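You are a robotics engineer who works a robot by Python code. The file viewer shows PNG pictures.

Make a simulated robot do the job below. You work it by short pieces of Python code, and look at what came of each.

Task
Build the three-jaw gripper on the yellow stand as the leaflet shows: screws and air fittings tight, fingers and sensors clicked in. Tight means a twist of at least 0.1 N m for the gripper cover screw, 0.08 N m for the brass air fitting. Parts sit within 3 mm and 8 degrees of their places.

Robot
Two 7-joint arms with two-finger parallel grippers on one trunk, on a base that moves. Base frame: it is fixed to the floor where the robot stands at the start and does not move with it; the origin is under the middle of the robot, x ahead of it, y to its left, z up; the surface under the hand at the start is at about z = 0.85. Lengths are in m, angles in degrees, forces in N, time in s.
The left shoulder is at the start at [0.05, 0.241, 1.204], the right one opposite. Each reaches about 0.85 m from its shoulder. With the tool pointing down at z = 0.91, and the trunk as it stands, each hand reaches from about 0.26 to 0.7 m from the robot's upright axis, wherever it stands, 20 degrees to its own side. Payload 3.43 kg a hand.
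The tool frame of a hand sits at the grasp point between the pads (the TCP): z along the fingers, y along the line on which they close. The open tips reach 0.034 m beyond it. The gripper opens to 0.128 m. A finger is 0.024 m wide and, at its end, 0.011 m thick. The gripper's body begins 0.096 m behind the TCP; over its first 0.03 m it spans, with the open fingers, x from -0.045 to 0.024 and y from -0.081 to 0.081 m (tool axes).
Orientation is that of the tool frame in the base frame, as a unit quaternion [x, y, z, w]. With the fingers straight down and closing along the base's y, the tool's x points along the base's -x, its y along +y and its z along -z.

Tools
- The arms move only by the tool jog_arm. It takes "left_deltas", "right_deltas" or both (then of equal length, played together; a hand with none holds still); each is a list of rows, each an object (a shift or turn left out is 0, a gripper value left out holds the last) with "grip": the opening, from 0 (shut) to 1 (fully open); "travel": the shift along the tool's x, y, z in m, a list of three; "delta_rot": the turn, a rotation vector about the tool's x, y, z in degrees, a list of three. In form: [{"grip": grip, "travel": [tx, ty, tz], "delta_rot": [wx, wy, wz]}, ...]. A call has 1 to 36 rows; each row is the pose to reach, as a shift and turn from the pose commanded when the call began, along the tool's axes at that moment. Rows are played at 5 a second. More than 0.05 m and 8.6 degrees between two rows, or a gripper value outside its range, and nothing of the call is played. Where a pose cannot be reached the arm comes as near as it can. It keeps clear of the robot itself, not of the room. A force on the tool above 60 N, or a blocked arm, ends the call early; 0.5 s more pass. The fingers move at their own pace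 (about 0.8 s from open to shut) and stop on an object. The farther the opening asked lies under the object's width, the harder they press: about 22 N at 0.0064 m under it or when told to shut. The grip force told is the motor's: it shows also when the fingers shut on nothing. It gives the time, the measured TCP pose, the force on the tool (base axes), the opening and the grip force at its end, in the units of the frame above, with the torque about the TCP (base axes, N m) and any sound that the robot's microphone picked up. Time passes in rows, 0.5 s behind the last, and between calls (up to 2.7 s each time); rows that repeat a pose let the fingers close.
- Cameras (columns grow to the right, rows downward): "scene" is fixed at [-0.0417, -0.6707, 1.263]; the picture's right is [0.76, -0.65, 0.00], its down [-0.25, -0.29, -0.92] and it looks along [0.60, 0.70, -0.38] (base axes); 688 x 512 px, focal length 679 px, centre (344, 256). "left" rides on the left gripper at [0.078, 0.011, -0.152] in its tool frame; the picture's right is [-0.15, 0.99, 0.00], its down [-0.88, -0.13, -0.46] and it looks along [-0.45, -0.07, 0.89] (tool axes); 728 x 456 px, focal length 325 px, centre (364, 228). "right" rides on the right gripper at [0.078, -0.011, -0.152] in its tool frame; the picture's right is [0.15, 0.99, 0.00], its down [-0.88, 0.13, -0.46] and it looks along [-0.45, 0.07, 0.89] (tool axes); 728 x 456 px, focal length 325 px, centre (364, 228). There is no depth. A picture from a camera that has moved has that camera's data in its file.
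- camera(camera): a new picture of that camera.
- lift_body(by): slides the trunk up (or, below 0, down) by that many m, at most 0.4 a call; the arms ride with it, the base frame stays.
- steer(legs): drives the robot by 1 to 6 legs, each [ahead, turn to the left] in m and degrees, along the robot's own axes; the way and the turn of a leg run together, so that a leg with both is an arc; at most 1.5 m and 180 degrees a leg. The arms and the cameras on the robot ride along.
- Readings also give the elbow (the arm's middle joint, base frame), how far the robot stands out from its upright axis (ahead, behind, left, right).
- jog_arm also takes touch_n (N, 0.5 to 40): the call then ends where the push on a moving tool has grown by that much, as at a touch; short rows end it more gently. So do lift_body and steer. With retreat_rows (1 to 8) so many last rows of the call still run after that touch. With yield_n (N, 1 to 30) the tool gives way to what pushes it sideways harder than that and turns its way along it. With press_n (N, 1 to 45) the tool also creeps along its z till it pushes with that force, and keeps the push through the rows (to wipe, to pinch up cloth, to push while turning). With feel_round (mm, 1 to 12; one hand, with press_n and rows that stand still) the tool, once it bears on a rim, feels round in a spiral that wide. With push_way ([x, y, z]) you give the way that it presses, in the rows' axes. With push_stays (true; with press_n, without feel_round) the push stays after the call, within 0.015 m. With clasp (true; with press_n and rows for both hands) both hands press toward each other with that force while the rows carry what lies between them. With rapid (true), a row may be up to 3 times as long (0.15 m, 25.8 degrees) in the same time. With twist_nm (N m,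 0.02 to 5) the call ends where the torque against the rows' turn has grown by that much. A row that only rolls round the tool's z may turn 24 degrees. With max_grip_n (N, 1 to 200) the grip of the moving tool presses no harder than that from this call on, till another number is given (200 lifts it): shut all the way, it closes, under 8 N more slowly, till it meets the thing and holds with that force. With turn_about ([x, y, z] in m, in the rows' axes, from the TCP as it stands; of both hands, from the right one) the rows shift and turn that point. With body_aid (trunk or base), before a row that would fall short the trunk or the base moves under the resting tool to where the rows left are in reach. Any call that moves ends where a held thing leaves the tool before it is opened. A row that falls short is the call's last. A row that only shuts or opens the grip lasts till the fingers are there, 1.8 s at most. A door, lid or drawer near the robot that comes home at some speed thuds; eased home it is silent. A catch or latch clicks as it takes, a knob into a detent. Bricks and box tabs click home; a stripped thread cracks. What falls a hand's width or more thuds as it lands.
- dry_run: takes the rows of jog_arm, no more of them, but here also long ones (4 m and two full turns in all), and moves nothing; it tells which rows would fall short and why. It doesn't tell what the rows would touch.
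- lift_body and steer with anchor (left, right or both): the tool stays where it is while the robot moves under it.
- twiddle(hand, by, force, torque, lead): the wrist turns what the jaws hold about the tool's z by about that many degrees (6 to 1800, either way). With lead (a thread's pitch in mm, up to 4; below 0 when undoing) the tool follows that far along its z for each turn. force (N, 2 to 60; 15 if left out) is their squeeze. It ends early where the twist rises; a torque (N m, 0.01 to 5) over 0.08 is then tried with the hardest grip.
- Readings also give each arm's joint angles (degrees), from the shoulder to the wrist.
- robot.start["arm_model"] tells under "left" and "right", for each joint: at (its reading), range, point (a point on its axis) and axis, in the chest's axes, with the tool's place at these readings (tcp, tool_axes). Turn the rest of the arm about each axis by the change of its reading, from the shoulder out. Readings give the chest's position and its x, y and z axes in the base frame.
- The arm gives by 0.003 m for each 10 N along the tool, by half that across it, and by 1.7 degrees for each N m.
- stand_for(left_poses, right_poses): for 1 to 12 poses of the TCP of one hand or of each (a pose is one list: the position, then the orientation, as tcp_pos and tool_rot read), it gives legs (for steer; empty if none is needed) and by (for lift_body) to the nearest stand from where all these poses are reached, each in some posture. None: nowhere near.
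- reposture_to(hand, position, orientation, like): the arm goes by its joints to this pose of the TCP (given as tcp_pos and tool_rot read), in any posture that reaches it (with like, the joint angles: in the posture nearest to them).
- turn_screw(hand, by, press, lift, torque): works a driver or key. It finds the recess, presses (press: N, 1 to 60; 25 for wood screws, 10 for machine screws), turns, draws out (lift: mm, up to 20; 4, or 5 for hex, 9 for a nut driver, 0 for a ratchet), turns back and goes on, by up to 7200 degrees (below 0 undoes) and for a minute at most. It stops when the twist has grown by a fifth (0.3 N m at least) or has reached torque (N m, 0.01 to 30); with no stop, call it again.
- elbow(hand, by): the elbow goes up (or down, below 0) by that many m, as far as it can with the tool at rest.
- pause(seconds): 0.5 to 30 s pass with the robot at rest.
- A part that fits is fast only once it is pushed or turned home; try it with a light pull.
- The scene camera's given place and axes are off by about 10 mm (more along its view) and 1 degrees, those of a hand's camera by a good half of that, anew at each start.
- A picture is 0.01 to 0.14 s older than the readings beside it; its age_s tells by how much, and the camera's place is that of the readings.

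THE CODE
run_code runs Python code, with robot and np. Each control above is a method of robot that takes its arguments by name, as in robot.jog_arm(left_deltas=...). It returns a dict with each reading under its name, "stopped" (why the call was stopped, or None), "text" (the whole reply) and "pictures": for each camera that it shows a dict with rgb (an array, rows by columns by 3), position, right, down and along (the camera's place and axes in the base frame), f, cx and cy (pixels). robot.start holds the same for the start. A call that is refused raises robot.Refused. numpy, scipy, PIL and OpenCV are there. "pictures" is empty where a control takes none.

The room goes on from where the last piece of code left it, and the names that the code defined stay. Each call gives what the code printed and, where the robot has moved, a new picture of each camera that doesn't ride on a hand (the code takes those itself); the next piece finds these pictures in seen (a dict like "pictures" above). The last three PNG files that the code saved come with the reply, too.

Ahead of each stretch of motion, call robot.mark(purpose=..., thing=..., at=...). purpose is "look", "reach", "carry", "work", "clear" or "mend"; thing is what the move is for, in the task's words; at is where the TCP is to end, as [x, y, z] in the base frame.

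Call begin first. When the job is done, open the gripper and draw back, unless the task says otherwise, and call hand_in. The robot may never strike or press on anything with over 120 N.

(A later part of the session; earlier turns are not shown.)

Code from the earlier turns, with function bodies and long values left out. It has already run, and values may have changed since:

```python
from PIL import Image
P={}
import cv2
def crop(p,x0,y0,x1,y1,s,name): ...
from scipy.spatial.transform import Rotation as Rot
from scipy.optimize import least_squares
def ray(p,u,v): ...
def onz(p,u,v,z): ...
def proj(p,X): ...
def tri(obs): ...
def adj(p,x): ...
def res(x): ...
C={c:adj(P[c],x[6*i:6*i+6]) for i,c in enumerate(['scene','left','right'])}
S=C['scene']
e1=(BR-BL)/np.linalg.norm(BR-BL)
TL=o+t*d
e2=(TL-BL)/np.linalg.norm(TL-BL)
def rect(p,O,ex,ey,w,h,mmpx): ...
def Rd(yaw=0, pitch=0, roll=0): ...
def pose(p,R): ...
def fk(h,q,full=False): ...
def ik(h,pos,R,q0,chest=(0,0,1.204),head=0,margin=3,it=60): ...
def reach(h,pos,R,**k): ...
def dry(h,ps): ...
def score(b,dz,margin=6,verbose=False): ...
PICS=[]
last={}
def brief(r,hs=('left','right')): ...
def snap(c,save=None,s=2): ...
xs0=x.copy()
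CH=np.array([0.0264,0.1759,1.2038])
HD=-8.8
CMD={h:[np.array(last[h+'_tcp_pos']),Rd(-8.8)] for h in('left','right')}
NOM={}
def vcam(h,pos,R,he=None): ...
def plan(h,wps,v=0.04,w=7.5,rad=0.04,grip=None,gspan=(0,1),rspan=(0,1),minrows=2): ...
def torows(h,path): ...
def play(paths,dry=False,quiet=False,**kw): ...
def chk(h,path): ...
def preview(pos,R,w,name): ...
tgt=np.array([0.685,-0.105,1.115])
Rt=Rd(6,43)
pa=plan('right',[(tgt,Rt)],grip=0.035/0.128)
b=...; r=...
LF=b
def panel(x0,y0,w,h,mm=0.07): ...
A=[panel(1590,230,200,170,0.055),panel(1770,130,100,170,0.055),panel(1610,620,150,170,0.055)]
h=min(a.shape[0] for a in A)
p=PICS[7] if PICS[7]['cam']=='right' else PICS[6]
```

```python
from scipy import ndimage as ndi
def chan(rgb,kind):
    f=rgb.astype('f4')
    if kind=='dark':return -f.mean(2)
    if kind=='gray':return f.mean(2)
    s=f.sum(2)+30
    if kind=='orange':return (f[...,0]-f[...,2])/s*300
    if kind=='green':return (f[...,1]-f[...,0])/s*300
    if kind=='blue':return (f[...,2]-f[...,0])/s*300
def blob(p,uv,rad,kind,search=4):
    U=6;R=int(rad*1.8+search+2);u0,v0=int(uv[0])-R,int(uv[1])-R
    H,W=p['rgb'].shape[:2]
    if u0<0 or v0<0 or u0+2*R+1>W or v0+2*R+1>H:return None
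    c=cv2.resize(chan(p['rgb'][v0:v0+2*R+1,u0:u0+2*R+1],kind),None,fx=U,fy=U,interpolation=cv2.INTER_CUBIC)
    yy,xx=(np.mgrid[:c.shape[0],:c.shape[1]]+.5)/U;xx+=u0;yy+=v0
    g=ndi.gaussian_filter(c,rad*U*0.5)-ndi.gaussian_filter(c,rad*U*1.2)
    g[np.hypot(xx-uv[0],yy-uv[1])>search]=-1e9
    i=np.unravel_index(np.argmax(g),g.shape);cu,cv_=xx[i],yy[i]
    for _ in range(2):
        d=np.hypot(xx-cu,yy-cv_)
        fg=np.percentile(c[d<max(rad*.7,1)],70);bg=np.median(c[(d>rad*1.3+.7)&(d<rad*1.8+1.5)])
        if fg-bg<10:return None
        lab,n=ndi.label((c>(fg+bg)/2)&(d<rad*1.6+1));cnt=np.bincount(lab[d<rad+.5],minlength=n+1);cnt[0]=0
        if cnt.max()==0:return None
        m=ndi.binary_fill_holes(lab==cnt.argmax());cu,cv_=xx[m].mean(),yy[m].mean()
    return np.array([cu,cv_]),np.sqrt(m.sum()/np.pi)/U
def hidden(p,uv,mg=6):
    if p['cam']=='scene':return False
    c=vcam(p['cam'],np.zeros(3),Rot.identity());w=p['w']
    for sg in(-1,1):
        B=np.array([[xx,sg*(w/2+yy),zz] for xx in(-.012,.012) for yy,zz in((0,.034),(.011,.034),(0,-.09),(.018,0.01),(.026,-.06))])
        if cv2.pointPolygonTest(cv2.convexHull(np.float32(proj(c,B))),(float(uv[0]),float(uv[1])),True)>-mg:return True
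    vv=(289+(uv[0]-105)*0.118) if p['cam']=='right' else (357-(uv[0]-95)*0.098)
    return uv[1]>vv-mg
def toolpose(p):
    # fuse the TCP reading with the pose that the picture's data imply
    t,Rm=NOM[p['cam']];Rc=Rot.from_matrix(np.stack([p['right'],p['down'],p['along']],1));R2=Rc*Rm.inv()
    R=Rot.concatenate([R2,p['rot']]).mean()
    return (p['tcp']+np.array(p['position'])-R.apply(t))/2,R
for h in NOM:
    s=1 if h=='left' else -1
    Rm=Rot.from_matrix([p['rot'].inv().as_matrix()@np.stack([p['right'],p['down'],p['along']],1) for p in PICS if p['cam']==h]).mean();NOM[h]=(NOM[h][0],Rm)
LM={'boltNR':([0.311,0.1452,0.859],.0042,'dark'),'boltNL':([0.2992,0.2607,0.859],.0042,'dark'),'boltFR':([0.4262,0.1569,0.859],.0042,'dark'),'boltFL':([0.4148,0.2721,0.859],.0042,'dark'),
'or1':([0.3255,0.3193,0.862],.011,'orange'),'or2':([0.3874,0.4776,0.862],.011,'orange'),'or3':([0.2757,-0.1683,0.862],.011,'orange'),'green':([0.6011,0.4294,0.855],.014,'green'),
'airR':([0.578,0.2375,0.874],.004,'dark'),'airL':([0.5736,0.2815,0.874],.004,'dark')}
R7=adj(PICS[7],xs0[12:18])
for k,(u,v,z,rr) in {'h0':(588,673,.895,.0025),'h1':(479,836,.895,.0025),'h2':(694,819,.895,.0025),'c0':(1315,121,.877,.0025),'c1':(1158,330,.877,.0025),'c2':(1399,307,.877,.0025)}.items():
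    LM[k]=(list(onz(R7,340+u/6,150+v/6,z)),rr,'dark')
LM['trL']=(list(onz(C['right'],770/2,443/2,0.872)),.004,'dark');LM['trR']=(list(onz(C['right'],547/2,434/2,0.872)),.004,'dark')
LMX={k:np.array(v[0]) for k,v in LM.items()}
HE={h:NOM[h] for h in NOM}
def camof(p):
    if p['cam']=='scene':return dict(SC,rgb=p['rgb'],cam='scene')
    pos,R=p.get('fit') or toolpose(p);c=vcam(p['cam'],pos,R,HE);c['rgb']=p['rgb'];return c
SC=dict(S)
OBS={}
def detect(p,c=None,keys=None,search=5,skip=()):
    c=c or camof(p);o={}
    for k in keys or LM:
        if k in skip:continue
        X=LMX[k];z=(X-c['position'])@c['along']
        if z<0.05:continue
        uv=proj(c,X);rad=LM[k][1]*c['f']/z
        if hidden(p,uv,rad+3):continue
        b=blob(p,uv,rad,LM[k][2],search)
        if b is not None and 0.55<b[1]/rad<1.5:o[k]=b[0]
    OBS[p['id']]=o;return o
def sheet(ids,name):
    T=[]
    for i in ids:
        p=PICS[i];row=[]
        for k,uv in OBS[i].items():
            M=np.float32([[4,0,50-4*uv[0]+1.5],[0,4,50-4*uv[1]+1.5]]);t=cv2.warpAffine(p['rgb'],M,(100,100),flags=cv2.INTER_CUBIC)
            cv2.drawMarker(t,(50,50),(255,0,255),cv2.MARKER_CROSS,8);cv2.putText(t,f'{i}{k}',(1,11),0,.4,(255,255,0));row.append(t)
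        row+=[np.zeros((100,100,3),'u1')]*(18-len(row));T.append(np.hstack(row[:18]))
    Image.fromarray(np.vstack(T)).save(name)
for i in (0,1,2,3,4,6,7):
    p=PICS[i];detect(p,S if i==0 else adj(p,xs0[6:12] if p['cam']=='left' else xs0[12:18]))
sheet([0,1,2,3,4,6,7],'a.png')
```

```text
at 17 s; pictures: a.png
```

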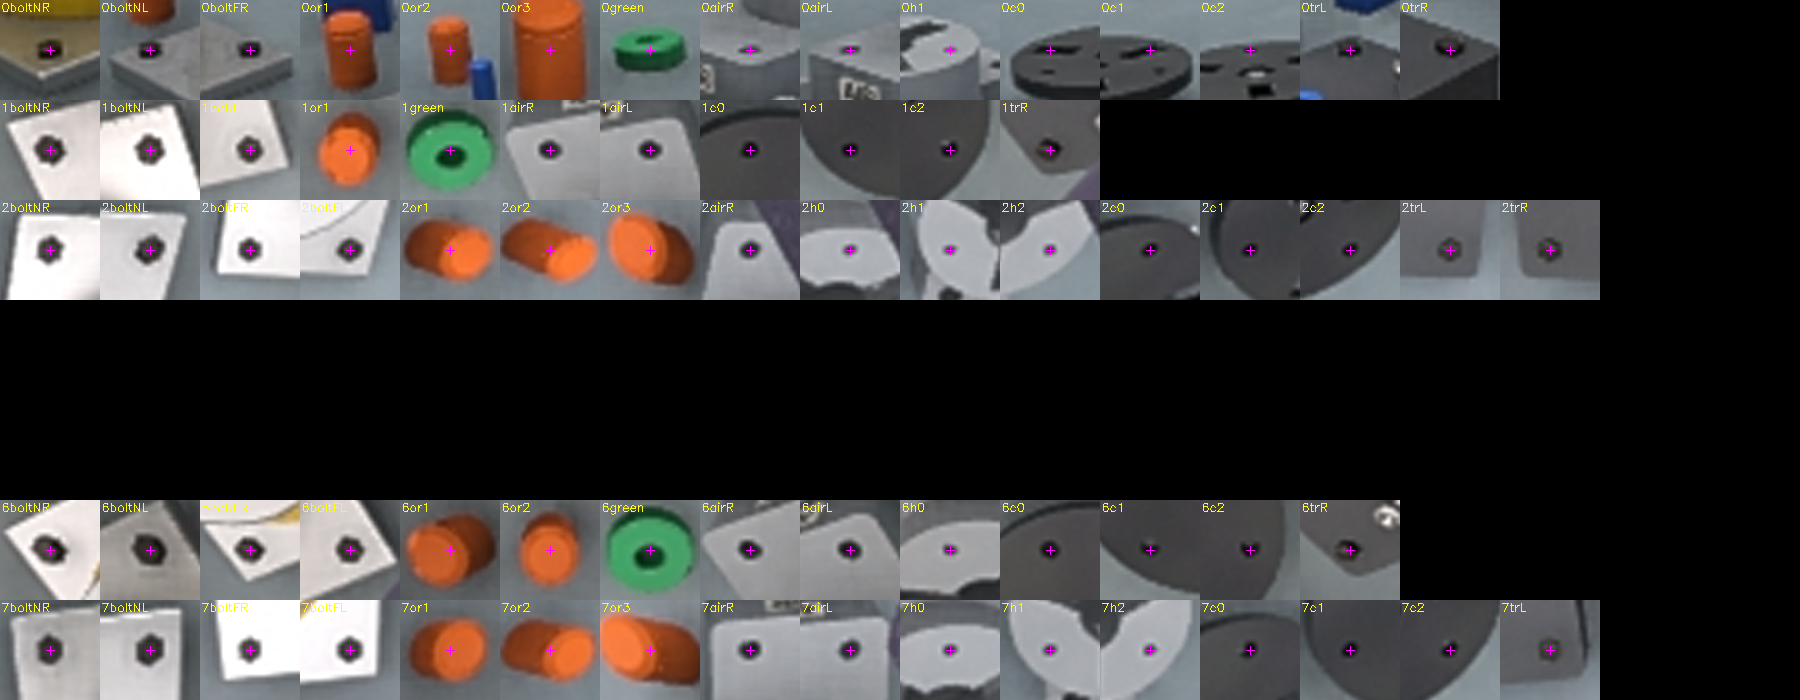

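```python
for k in('c0','c1','c2','or3','h1'):OBS[0].pop(k,None)
OBS[7].pop('or3',None)
LMX['piston']=np.array([0.306,-0.327,0.898]);LMX['tcorner']=np.array([0.2608,-0.4083,0.849]);LMX['gdrv']=np.array([0.4627,-0.2537,1.0428]);LMX['rdrv']=np.array([0.545,-0.245,1.065]);LMX['ghole']=np.array([0.4597,-0.2517,0.9174])
for i,k,u,v in [(0,'piston',851,861),(2,'piston',170,50),(3,'piston',747,273),(4,'piston',1237,237),(3,'tcorner',712,386),(4,'tcorner',1098,331),(0,'gdrv',973,431),(2,'gdrv',173,400),(0,'rdrv',1056,339),(7,'rdrv',29,592)]:
    OBS[i][k]=np.array([u,v])/2
MAN={'piston','tcorner','gdrv','rdrv','ghole'}
SAME=[['boltNR','boltNL','boltFR','boltFL'],['or1','or2','or3'],['airR','airL'],['h0','h1','h2'],['c0','c1','c2'],['trL','trR']]
TOOLOBS={'left':[],'right':[]}   # (point in tool frame, pixel, sigma)
from scipy.sparse import lil_matrix
def BA(verbose=True,sp=0.0006,sr=0.08):
    global SC
    ids=[i for i in OBS if len(OBS[i])>0];hid=[i for i in ids if PICS[i]['cam']!='scene']
    keys=[k for k in LMX if sum(k in OBS[i] for i in ids)>=1]
    TP={i:(PICS[i].get('prior') or toolpose(PICS[i])) for i in hid}
    n0=18;n1=n0+6*len(hid)
    KI={i:np.array([keys.index(k) for k in OBS[i]]) for i in ids};UV={i:np.array(list(OBS[i].values())) for i in ids}
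    SG={i:np.array([0.6 if k in MAN else (0.35 if k[:2]=='or' or k=='green' else 0.2) for k in OBS[i]])[:,None] for i in ids}
    X0=np.array([LMX[k] for k in keys])
    def unpack(x):
        he={h:(NOM[h][0]+x[6*j+6:6*j+9]/1000,NOM[h][1]*Rot.from_rotvec(np.radians(x[6*j+9:6*j+12]))) for j,h in enumerate(('left','right'))}
        sc=adj(P['scene'],np.r_[x[:3]/1000,np.radians(x[3:6])])
        ps={i:(TP[i][0]+x[n0+6*j:n0+6*j+3]/1000,Rot.from_rotvec(np.radians(x[n0+6*j+3:n0+6*j+6]))*TP[i][1]) for j,i in enumerate(hid)}
        return he,sc,ps,X0+x[n1:].reshape(-1,3)/1000
    def f(x):
        he,sc,ps,X=unpack(x);r=[]
        for i in ids:
            c=sc if i not in ps else vcam(PICS[i]['cam'],*ps[i],he)
            e=((proj(c,X[KI[i]])-UV[i])/SG[i]).ravel();r.append(np.sign(e)*np.sqrt(8*(np.sqrt(1+e*e/4)-1)))
        for h in TOOLOBS:
            c=vcam(h,np.zeros(3),Rot.identity(),he)
            for Xt,uv,sg in TOOLOBS[h]: r.append((proj(c,Xt)-uv)/sg)
        for g in SAME:
            z=np.array([X[keys.index(k),2] for k in g if k in keys]);r.append((z-z.mean())/0.0002)
        r+=[x[:3]/12,x[3:6]/1.2,x[6:9]/5,x[9:12]/.6,x[12:15]/5,x[15:18]/.6]
        y=x[n0:n1].reshape(-1,6);r+=[y[:,:3].ravel()/(sp*1000),y[:,3:].ravel()/sr,x[n1:]/50]
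        return np.concatenate(r)
    s=least_squares(f,np.zeros(n1+3*len(keys)),method='lm',max_nfev=4000)
    he,sc,ps,X=unpack(s.x);HE.update(he);SC=sc
    for i in hid:PICS[i]['fit']=ps[i]
    for k,Xk in zip(keys,X):LMX[k]=Xk
    sd=np.sqrt(np.diag(np.linalg.pinv(s.jac.T@s.jac)))
    if verbose:
        print('cost',round(s.cost,1),'n',len(s.fun)-len(s.x))
        for j,nm in enumerate(('scene','left','right')):print(nm,np.round(s.x[6*j:6*j+6],2),'+-',np.round(sd[6*j:6*j+6],2))
        for i in ids:
            e=proj(camof(PICS[i]),X[KI[i]])-UV[i];j=hid.index(i) if i in hid else None
            print(i,PICS[i]['cam'],len(e),'rms',round(float(np.sqrt((e**2).mean())),2),[k for k,a in zip(OBS[i],e) if np.hypot(*a)>0.8],'' if j is None else np.round(s.x[n0+6*j:n0+6*j+6],2))
    return s,sd
s,sd=BA()
for k in LMX:print(k,LMX[k])
def overlay(p,c,polys,box,sc,name=None,col=(255,0,255)):
    x0,y0,x1,y1=[int(a) for a in box]
    M=np.float32([[sc,0,-x0*sc+(sc-1)/2],[0,sc,-y0*sc+(sc-1)/2]])
    im=cv2.warpAffine(p['rgb'],M,(int((x1-x0)*sc),int((y1-y0)*sc)),flags=cv2.INTER_CUBIC)
    for L in polys:
        q=(proj(c,np.array(L))-[x0,y0])*sc-.5
        if q.ndim==1: cv2.drawMarker(im,tuple(int(round(a)) for a in q),col,cv2.MARKER_CROSS,9)
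        else: cv2.polylines(im,[np.int32(np.round(q*16))],False,col,1,cv2.LINE_AA,4)
    if name:Image.fromarray(im).save(name)
    return im
def pads(w): return [[[.012,s*w/2,-.06],[.012,s*w/2,.034],[-.012,s*w/2,.034],[-.012,s*w/2,-.06]] for s in(-1,1)]
ims=[]
for i,h in((3,'left'),(4,'right')):
    c=vcam(h,np.zeros(3),Rot.identity(),HE)
    ims.append(np.hstack([overlay(PICS[i],c,pads(.128),b,8) for b in((205,160,305,260),(440,160,540,260))]))
Image.fromarray(np.vstack(ims)).save('a.png')
```

```text
cost 12.9 n 169
scene [ -7.24   5.9  -13.33   0.96  -1.65   0.91] +- [2.82 3.66 2.88 0.12 0.19 0.14]
left [-4.69 -5.04  4.39  0.12 -0.19 -0.28] +- [1.83 1.78 3.31 0.16 0.14 0.17]
right [ 0.62 -1.14 -4.33  0.04  0.11 -0.24] +- [1.79 1.68 3.29 0.18 0.15 0.17]
0 scene 13 rms 0.11 [] 
1 left 11 rms 0.09 [] [ 0.1   0.22  0.    0.05 -0.   -0.  ]
2 right 18 rms 0.08 [] [ 0.18 -0.23  0.25 -0.01 -0.02 -0.  ]
3 left 2 rms 0.15 [] [-0.16  0.07  0.01  0.    0.01  0.  ]
4 right 2 rms 0.16 [] [ 0.11 -0.04  0.08 -0.   -0.02 -0.01]
6 left 14 rms 0.09 [] [-0.01 -0.12 -0.07 -0.04  0.01  0.01]
7 right 16 rms 0.07 [] [-0.19  0.12 -0.27 -0.01  0.02  0.01]
boltNR [0.3123 0.1416 0.859 ]
boltNL [0.3006 0.2573 0.859 ]
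boltFR [0.428  0.1533 0.8591]
boltFL [0.4163 0.2689 0.859 ]
or1 [0.3261 0.3159 0.8621]
or2 [0.3896 0.4757 0.862 ]
or3 [ 0.2761 -0.1739  0.862 ]
green [0.6035 0.4264 0.8535]
airR [0.5803 0.2342 0.8736]
airL [0.5759 0.278  0.8736]
h0 [0.6198 0.2603 0.8958]
h1 [0.6768 0.2344 0.8958]
h2 [0.6705 0.2966 0.8958]
c0 [0.4662 0.4322 0.8777]
c1 [0.5235 0.4064 0.8778]
c2 [0.5171 0.4686 0.8778]
trL [0.5246 0.0773 0.8707]
trR [ 0.543  -0.106   0.8706]
piston [ 0.3066 -0.3304  0.8988]
tcorner [ 0.2574 -0.4087  0.8474]
gdrv [ 0.464  -0.2582  1.0443]
rdrv [ 0.5456 -0.2454  1.0748]
ghole [ 0.4597 -0.2517  0.9174]
at 17 s; pictures: a.png
```

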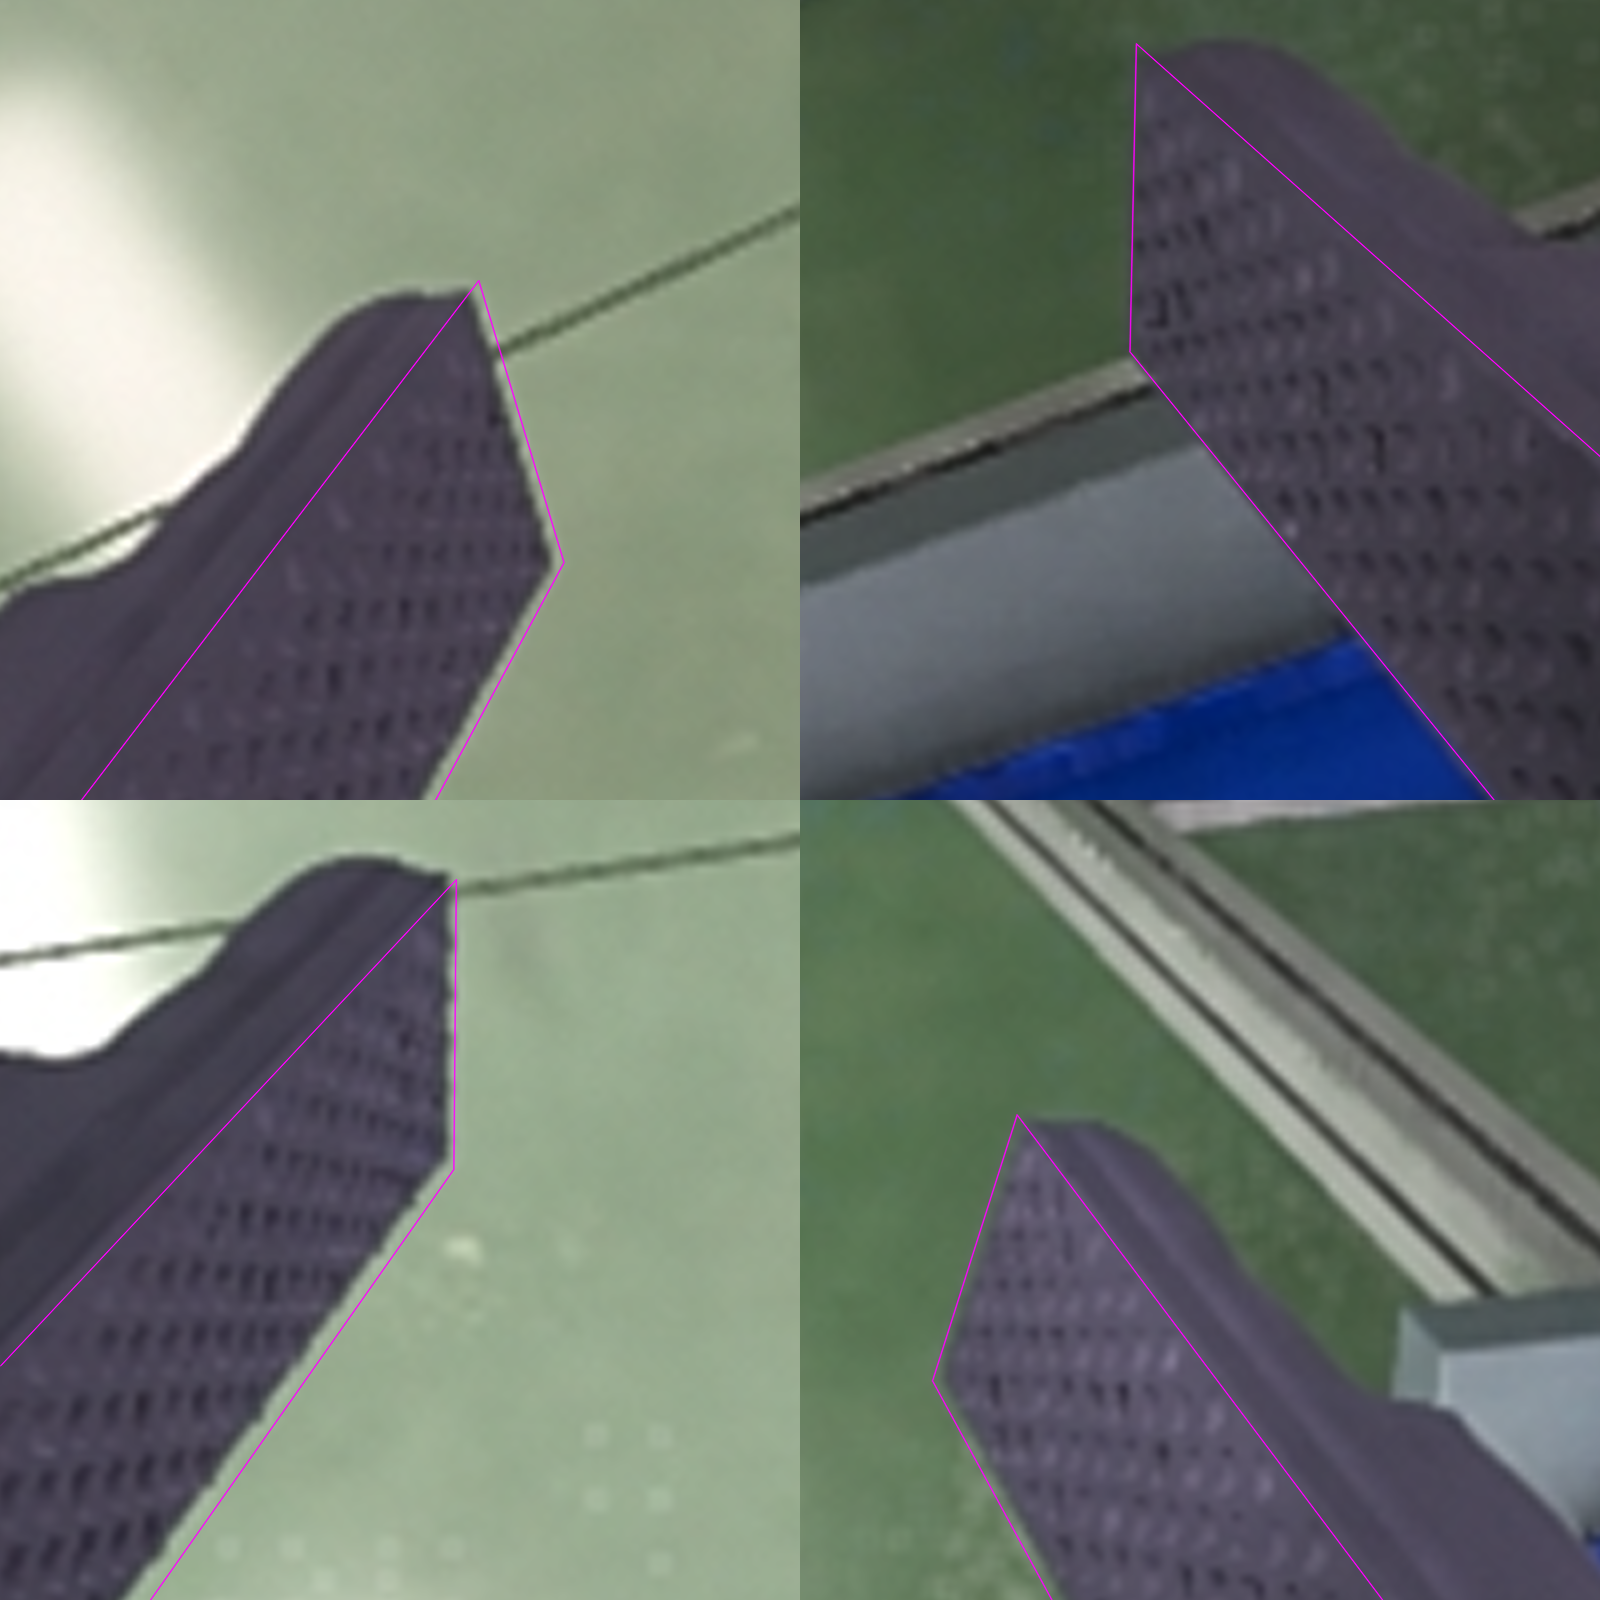

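```python
def tipobs(h,L):
    TOOLOBS[h]=[(np.array(X),np.array(uv),0.35) for X,uv in zip([[.012,-.064,.034],[-.012,-.064,.034],[.012,.064,.034],[-.012,.064,.034]],L)]
tipobs('left',[(205+470/8,160+291/8),(205+553/8,160+563/8),(440+339/8,160+51/8),(440+333/8,160+353/8)])
tipobs('right',[(205+448/8,160+75/8),(205+448/8,160+358/8),(440+223/8,160+322/8),(440+142/8,160+578/8)])
s,sd=BA()
for h in TOOLOBS:print([np.round(proj(vcam(h,np.zeros(3),Rot.identity(),HE),X)-uv,2) for X,uv,_ in TOOLOBS[h]])
HC=np.mean([LMX[k] for k in('h0','h1','h2')],0);ST=np.mean([LMX[k] for k in('boltNR','boltNL','boltFR','boltFL')],0);print(HC,ST)
tp=np.array([0.57,0.32,1.10])
q1,e=ik('left',tp,Rd(5.8),[95,25,-80,80,92,-105,45],chest=CH,head=HD);print(q1,e)
q0=np.array(last['left_joint angles']);Rc=Rot.from_euler('z',HD,degrees=True)
for t in np.linspace(0,1,6):
    p,R,pp,ax=fk('left',q0+(q1-q0)*t,True);print(Rc.apply(p)+CH,Rc.apply(R[:,2]),Rc.apply(pp[3])+CH)
```

```text
cost 31.2 n 185
scene [ -5.72   7.58 -12.8    0.98  -1.71   0.89] +- [1.72 1.92 1.68 0.11 0.1  0.1 ]
left [-4.87 -4.93  5.76  0.12 -0.14 -0.32] +- [0.46 0.41 0.35 0.14 0.11 0.07]
right [-0.27 -1.22 -2.88  0.04  0.16 -0.35] +- [0.49 0.4  0.35 0.13 0.1  0.06]
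0 scene 13 rms 0.12 [] 
1 left 11 rms 0.08 [] [ 0.12  0.11 -0.07  0.04  0.    0.01]
2 right 18 rms 0.06 [] [ 0.07 -0.31  0.28  0.   -0.01 -0.05]
3 left 2 rms 0.12 [] [ 0.05  0.09 -0.01  0.   -0.    0.  ]
4 right 2 rms 0.23 [] [ 0.22 -0.07  0.17 -0.   -0.04 -0.01]
6 left 14 rms 0.09 [] [-0.11 -0.03 -0.11 -0.05  0.02  0.02]
7 right 16 rms 0.07 [] [-0.32  0.22 -0.25  0.01  0.03 -0.02]
[array([-0.09, -0.78]), array([0.28, 0.68]), array([-0.05, -0.38]), array([-0.15,  0.58])]
[array([ 0.28, -0.26]), array([-0.07,  0.93]), array([ 0.19, -1.05]), array([-0.47,  0.46])]
[0.6563 0.2644 0.894 ] [0.3648 0.2055 0.8572]
[  97.7321   38.1347  -77.4401   82.9056   94.1122 -107.8981   60.6874] 2.292147560436251e-06
[0.3835 0.4805 1.1348] [-0.0008 -0.001  -1.    ] [0.1538 0.6741 1.3563]
[0.4153 0.5145 1.1169] [ 0.0477 -0.2227 -0.9737] [0.1494 0.7078 1.2705]
[0.4543 0.5009 1.0822] [ 0.0216 -0.38   -0.9247] [0.1922 0.7068 1.1961]
[0.4981 0.4449 1.0599] [-0.0562 -0.4127 -0.9091] [0.2657 0.6736 1.1612]
[0.5368 0.3744 1.0645] [-0.0974 -0.2814 -0.9546] [0.3414 0.6153 1.1788]
[0.57 0.32 1.1 ] [ 0. -0. -1.] [0.3897 0.5418 1.2425]
at 17 s; pictures: none, as the robot has not moved
```

```python
for h in TOOLOBS: TOOLOBS[h]=[(X*[0.0116/0.012,1,1],uv,sg) for X,uv,sg in TOOLOBS[h]]
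YAW=5.77
tp=np.array([0.6563,0.2644,1.01])
q1,e=ik('left',tp,Rd(YAW),[90,20,-80,60,90,-98,45],chest=CH,head=HD);print(q1,e)
for t in np.linspace(0,1,6):
    p,R,pp,ax=fk('left',q0+(q1-q0)*t,True);print(Rc.apply(p)+CH,Rc.apply(R[:,2]))
robot.mark(purpose='reach',thing='gripper housing',at=[0.6563,0.2644,0.90])
r=robot.reposture_to(hand='left',position=list(tp),orientation=list(Rd(YAW).as_quat()),like=[float(a) for a in q1])
brief(r,('left',));CMD['left']=[tp.copy(),Rd(YAW)];print(r['chest position'],r['robot x, y, heading'])
a=snap('left','a.png');print(toolpose(a)[0]);detect(a);s,sd=BA();print(a['fit'][0],np.degrees((a['fit'][1]*Rd(YAW).inv()).as_rotvec()))
```

```text
[ 90.9474  20.1368 -82.3538  53.2638  85.9172 -96.912   47.5053] 8.346845231778565e-05
[0.3835 0.4805 1.1348] [-0.0008 -0.001  -1.    ]
[0.445  0.5246 1.1064] [ 0.0802 -0.2972 -0.9515]
[0.5068 0.5083 1.0416] [ 0.0487 -0.484  -0.8737]
[0.565  0.4278 0.9871] [-0.0672 -0.5133 -0.8556]
[0.6106 0.3309 0.9714] [-0.1367 -0.342  -0.9297]
[0.6562 0.2644 1.01  ] [ 0.0001  0.     -1.    ]
t=20.5 stop=None
 left: p=[0.6574, 0.2651, 1.0101] q=[-0.052, 0.999, 0.0, -0.001] F=[0.2, -0.3, 0.0] T=[0.0, 0.01, 0.01] w=0.1281 g=0.0 j=[92.0, 20.1, -84.7, 52.7, 87.9, -95.9, 47.3]
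 stops so far: 1
[0.0257, 0.1745, 1.2036] [0.027, 0.177, -8.8]
[0.6576 0.265  1.01  ]
cost 17.9 n 197
scene [ -5.03   7.46 -11.37   0.98  -1.8    0.92] +- [1.61 1.76 1.45 0.1  0.09 0.1 ]
left [-5.3  -4.85  5.78  0.22 -0.18 -0.35] +- [0.4  0.38 0.32 0.12 0.1  0.06]
right [-0.75 -1.41 -2.79  0.14  0.23 -0.36] +- [0.41 0.37 0.33 0.11 0.09 0.06]
0 scene 13 rms 0.13 [] 
1 left 11 rms 0.09 [] [ 0.03  0.25  0.16  0.06 -0.    0.02]
2 right 18 rms 0.06 [] [ 0.14 -0.15  0.28  0.01 -0.02 -0.04]
3 left 2 rms 0.17 [] [ 0.08  0.18 -0.03  0.01 -0.01  0.  ]
4 right 2 rms 0.2 [] [ 0.19 -0.06  0.14 -0.   -0.03 -0.01]
6 left 14 rms 0.09 [] [-0.26 -0.02 -0.12 -0.05  0.02  0.02]
7 right 16 rms 0.07 [] [-0.34  0.27 -0.27  0.01  0.03 -0.02]
9 left 6 rms 0.03 [] [ 0.2  -0.46 -0.16 -0.03 -0.01  0.01]
[0.6578 0.2645 1.0098] [-0.017   0.0505  0.1388]
at 21 s; pictures: scene, a.png
```

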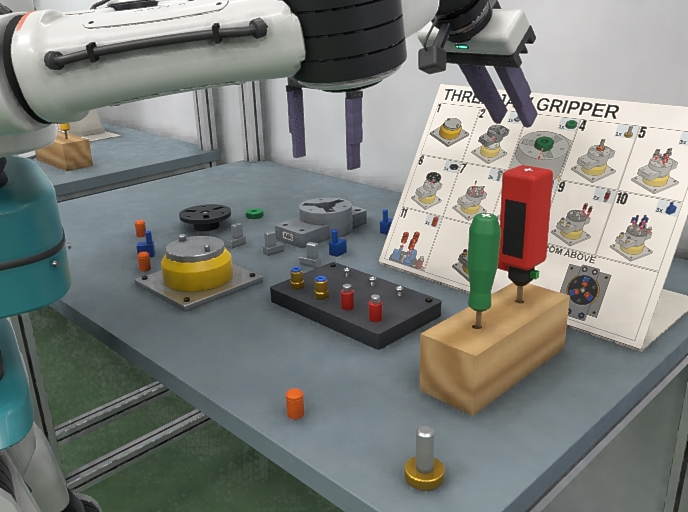

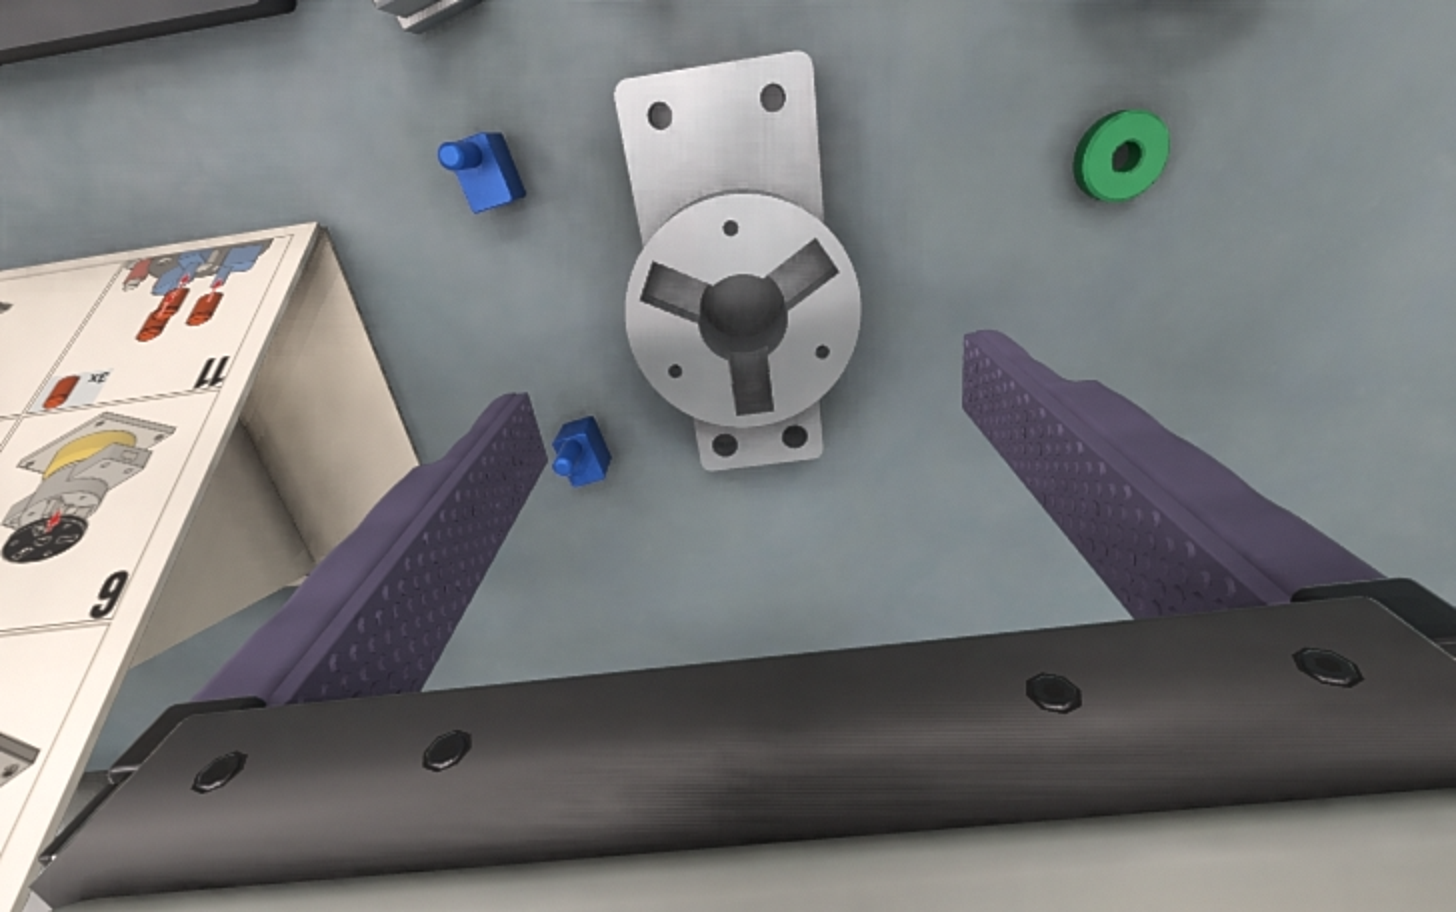

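```python
def top(p,ctr,z,half,mm=0.1,yaw=YAW,name=None,grid=10,c=None):
    # view from above: picture up = +x (yawed), picture left = +y
    c=c or camof(p);ex=np.array([np.cos(np.radians(yaw)),np.sin(np.radians(yaw)),0]);ey=np.array([-ex[1],ex[0],0])
    hx,hy=(half,half) if np.isscalar(half) else half
    O=np.array([ctr[0],ctr[1],z])+ex*hx+ey*hy
    im=rect(c,O,-ey,-ex,2*hy+1e-9,2*hx+1e-9,mm).copy()
    if grid:
        for gx in np.arange(-int(hx*1000/grid),int(hx*1000/grid)+1)*grid:
            for gy in np.arange(-int(hy*1000/grid),int(hy*1000/grid)+1)*grid:
                cv2.drawMarker(im,(int(round((hy*1000-gy)/mm)),int(round((hx*1000-gx)/mm))),(255,0,255) if gx or gy else (255,255,0),cv2.MARKER_CROSS,7)
    if name:Image.fromarray(im).save(name)
    return im
HC=np.mean([LMX[k] for k in('h0','h1','h2')],0);print(HC,[np.linalg.norm(LMX[k]-HC) for k in('h0','h1','h2')],LMX['airL'],LMX['airR'],LMX['green'],LMX['or1'])
top(a,HC,HC[2],0.06,0.1,name='a.png')
top(a,HC,LMX['airL'][2],(0.1,0.05),0.15,name='b.png')
Rv=Rot.from_euler('z',YAW,degrees=True)
for k in('h0','h1','h2','airL','airR'):print(k,Rv.inv().apply(LMX[k]-HC)*1000)
```

```text
[0.6555 0.2647 0.894 ] [np.float64(0.03604273204774688), np.float64(0.036074738514716584), np.float64(0.0360808769412647)] [0.5756 0.2788 0.872 ] [0.58  0.235 0.872] [0.6024 0.4272 0.8524] [0.3259 0.3162 0.8608]
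h0 [-36.0427   0.0315   0.0135]
h1 [ 17.9879 -31.2701  -0.0031]
h2 [18.0548 31.2387 -0.0104]
airL [-78.1001  22.101  -21.9287]
airR [-78.0997 -21.9945 -21.9082]
at 21 s; pictures: a.png, b.png
```

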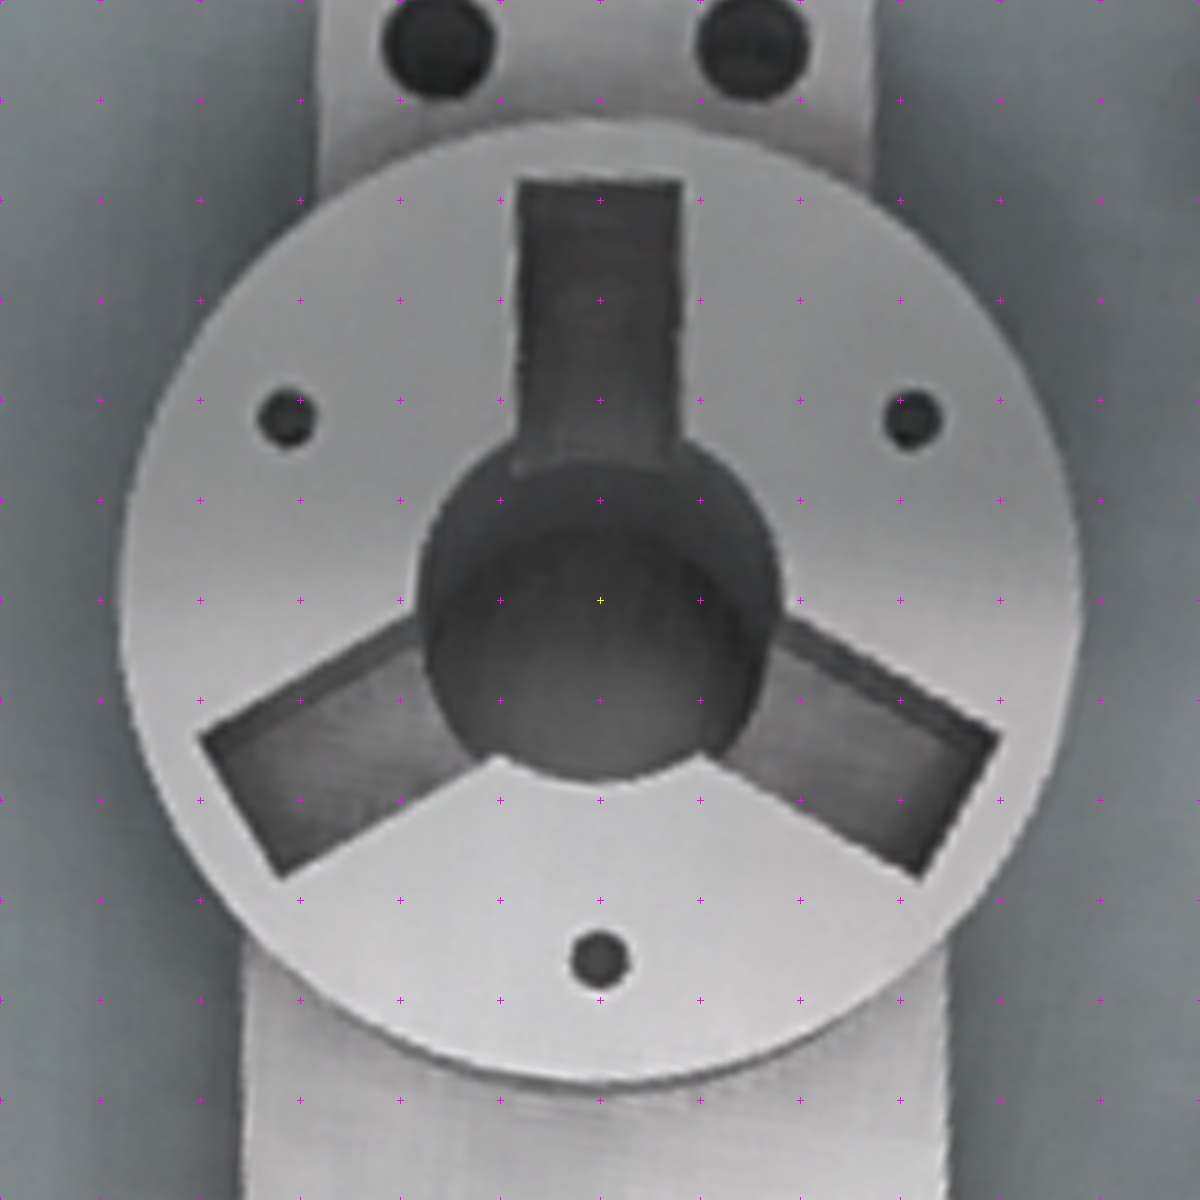

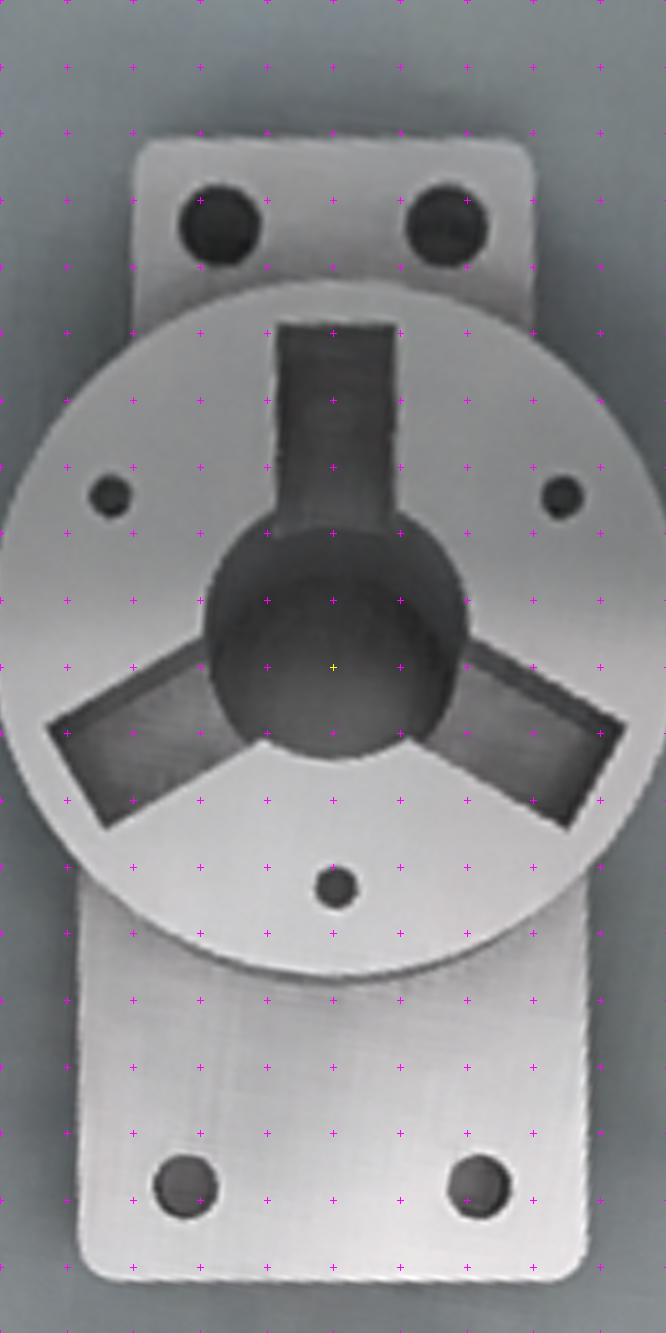

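```python
def sync(p,rot=False):
    h=p['cam'];CMD[h][0]=p['fit'][0].copy()
    if rot:CMD[h][1]=p['fit'][1]
def hold(h,n=1,grip=None): return [(CMD[h][0].copy(),CMD[h][1],grip)]*n
def then_grip(path,g,n=1): return path+[(path[-1][0],path[-1][1],g)]*n
sync(a)
HOUS={k:Rv.inv().apply(LMX[k]-HC) for k in('h0','h1','h2','airL','airR')}
g=np.array([HC[0],HC[1],0.897])
pa=plan('left',[g],v=0.03)
robot.mark(purpose='reach',thing='gripper housing',at=list(g))
r=play({'left':pa});a1=snap('left');detect(a1);print(OBS[a1['id']].keys())
r=play({'left':hold('left',1,0.0)})
a=snap('left','a.png')
s,sd=BA();print(a1['fit'][0],np.degrees((a1['fit'][1]*Rd(YAW).inv()).as_rotvec()))
```

```text
t=21.9 stop=None
 left: p=[0.6545, 0.263, 0.8973] q=[-0.052, 0.999, 0.0, -0.001] F=[0.4, 0.8, -0.4] T=[-0.03, -0.01, -0.02] w=0.1281 g=0.0 j=[82.1, 19.9, -88.1, 52.1, 84.7, -84.8, 47.1]
 left joints allow a turn about the tool's z of: [220.0, -120.0] | stops so far: 1
  err mm [-1.  -1.7  0.3] deg [-0.01  0.11  0.19]
dict_keys(['green', 'airR', 'airL', 'h0', 'h1', 'h2'])
t=23.1 stop=None
 left: p=[0.6545, 0.2653, 0.8979] q=[-0.052, 0.999, 0.001, -0.001] F=[-1.9, 3.2, 1.1] T=[-0.01, -0.03, -0.02] w=0.0962 g=22.0 j=[82.2, 19.9, -88.1, 52.2, 84.6, -85.0, 47.1]
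 left joints allow a turn about the tool's z of: [220.0, -120.0] | stops so far: 1
  err mm [-1.   0.6  0.9] deg [0.11 0.12 0.19]
cost 19.8 n 209
scene [ -5.03   6.9  -10.7    0.96  -1.82   0.93] +- [1.54 1.67 1.36 0.09 0.08 0.09]
left [-5.47 -4.84  5.72  0.27 -0.19 -0.35] +- [0.35 0.34 0.31 0.1  0.09 0.06]
right [-0.84 -1.47 -2.85  0.17  0.25 -0.37] +- [0.37 0.36 0.33 0.1  0.09 0.06]
0 scene 13 rms 0.13 [] 
1 left 11 rms 0.1 [] [ 0.02  0.22  0.32  0.05 -0.01  0.02]
2 right 18 rms 0.07 [] [ 0.11 -0.07  0.29  0.01 -0.03 -0.04]
3 left 2 rms 0.2 [] [ 0.05  0.23 -0.03  0.01 -0.    0.  ]
4 right 2 rms 0.21 [] [ 0.21 -0.03  0.15 -0.   -0.04 -0.  ]
6 left 14 rms 0.09 [] [-0.33 -0.17 -0.08 -0.06  0.01  0.03]
7 right 16 rms 0.07 [] [-0.4   0.28 -0.26  0.    0.03 -0.02]
9 left 6 rms 0.08 [] [-0.17 -0.36 -0.08 -0.05  0.    0.01]
10 left 6 rms 0.05 [] [ 0.54 -0.09 -0.29  0.04 -0.   -0.02]
[0.6552 0.2637 0.8966] [0.0503 0.1151 0.1353]
at 23 s; pictures: scene, a.png
```

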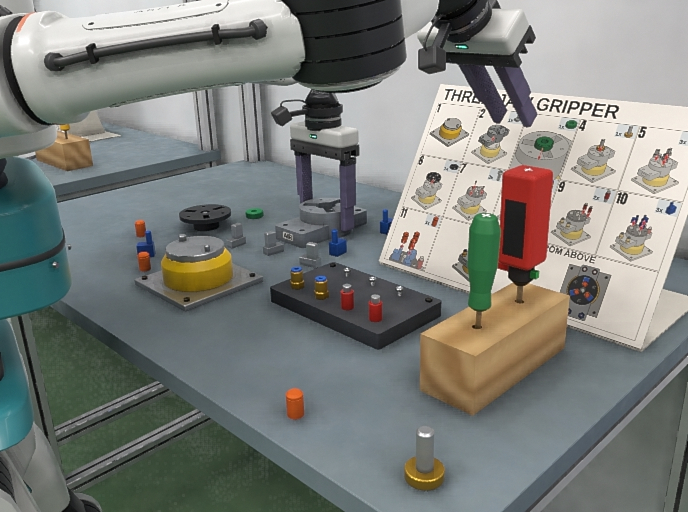

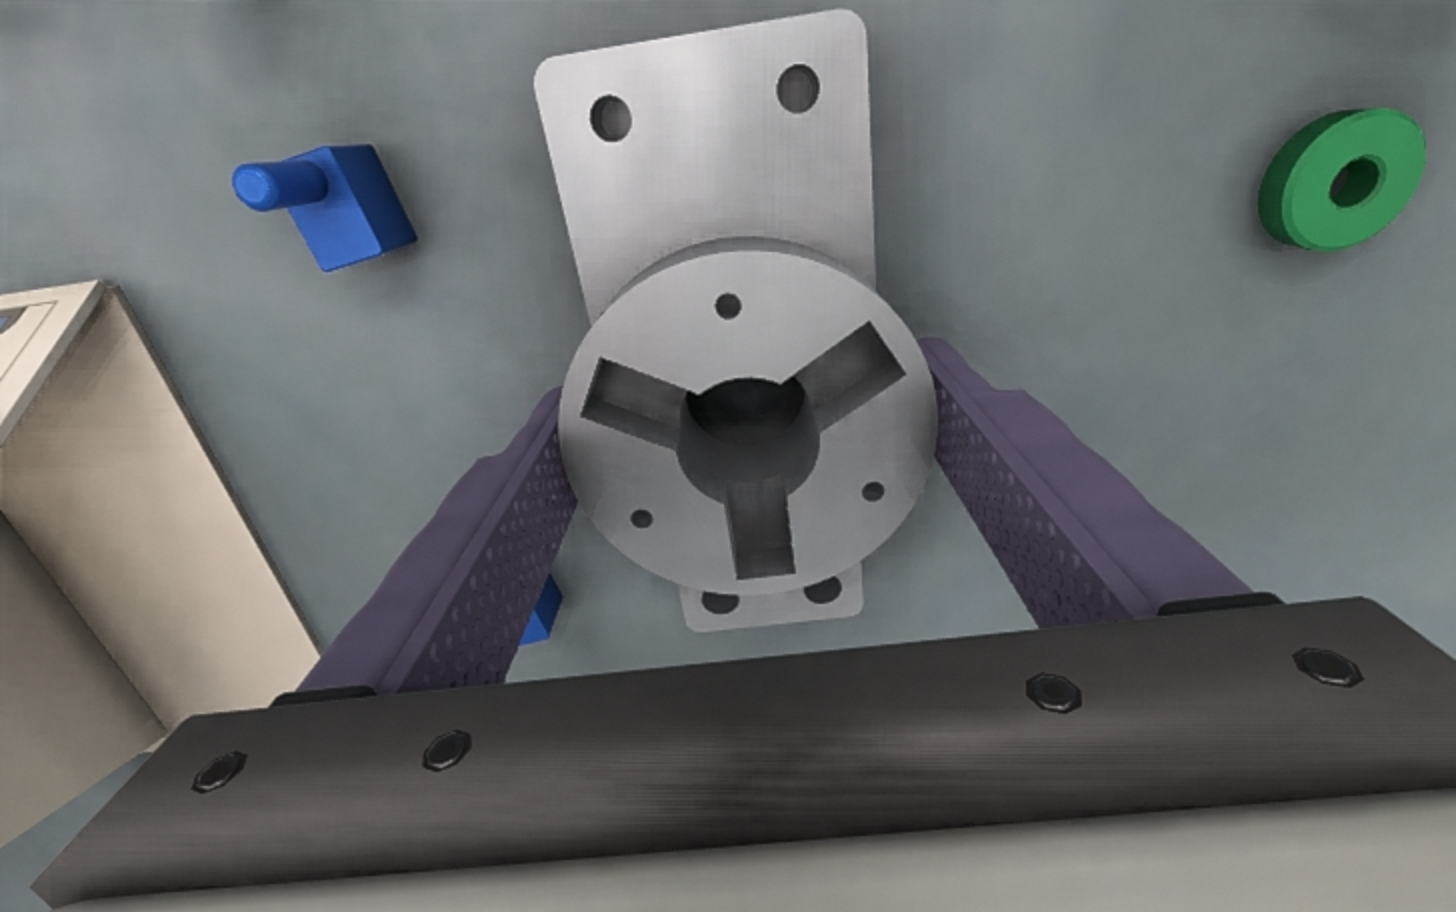

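```python
ST=np.mean([LMX[k] for k in('boltNR','boltNL','boltFR','boltFL')],0)
print(ST,[Rv.inv().apply(LMX[k]-ST)*1000 for k in('boltNR','boltNL','boltFR','boltFL')])
def circ(c,r,n=60,R=None):
    t=np.linspace(0,2*np.pi,n);q=np.stack([r*np.cos(t),r*np.sin(t),0*t],1)
    return np.array(c)+(q if R is None else R.apply(q))
def SF(x,y,z): return np.r_[ST[:2],0]+Rv.apply([x/1000,y/1000,0])+[0,0,z]
ims=[]
for i in(0,6,7):
    p=PICS[i];c=camof(p);uv=proj(c,SF(0,0,0.9))
    ims.append(overlay(p,c,[circ(SF(0,0,0.906),0.044),circ(SF(0,33,0.906),0.005),circ(SF(0,33,0.914),0.005),circ(SF(0,-33,0.906),0.0035),circ(SF(0,-33,0.914),0.0035)],(uv[0]-50,uv[1]-45,uv[0]+50,uv[1]+45),6)[:530,:590])
Image.fromarray(np.hstack(ims)).save('b.png')
HH=['h0','h1','h2','airL','airR'];HOUS={k:Rv.inv().apply(LMX[k]-np.mean([LMX[j] for j in HH[:3]],0)) for k in HH}
tp=np.array([ST[0],ST[1],0.975])
pa=plan('left',[CMD['left'][0]+[0,0,0.095],[ST[0],ST[1],0.992],tp],v=0.035,rad=0.05)
chk('left',pa)
robot.mark(purpose='carry',thing='gripper housing',at=[ST[0],ST[1],0.955])
r=play({'left':pa});a=snap('left','a.png')
```

```text
[0.364  0.2057 0.858 ] [array([-57.9543, -58.2025,  -0.0305]), array([-58.2153,  58.0175,   0.0234]), array([ 58.1923, -57.9996,   0.0144]), array([57.9773, 58.1846, -0.0073])]
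ik worst mm 0.1 min [ 83.  20. -88.  53.  85. -95.  47.] max [ 90.  34. -84. 124.  92. -85. 108.] end [ 87.  30. -86. 124.  90. -94. 108.]
t=26.3 stop=None
 left: p=[0.362, 0.2044, 0.9727] q=[-0.053, 0.999, 0.002, 0.0] F=[0.4, -0.4, -11.7] T=[0.0, -0.13, 0.0] w=0.0962 g=22.1 j=[86.6, 30.2, -85.4, 124.3, 89.1, -94.2, 108.6]
 left joints allow a turn about the tool's z of: [280.0, -60.0] | stops so far: 1
  err mm [-2.  -1.3 -2.3] deg [0.23 0.01 0.3 ]
at 26 s; pictures: scene, b.png, a.png
```

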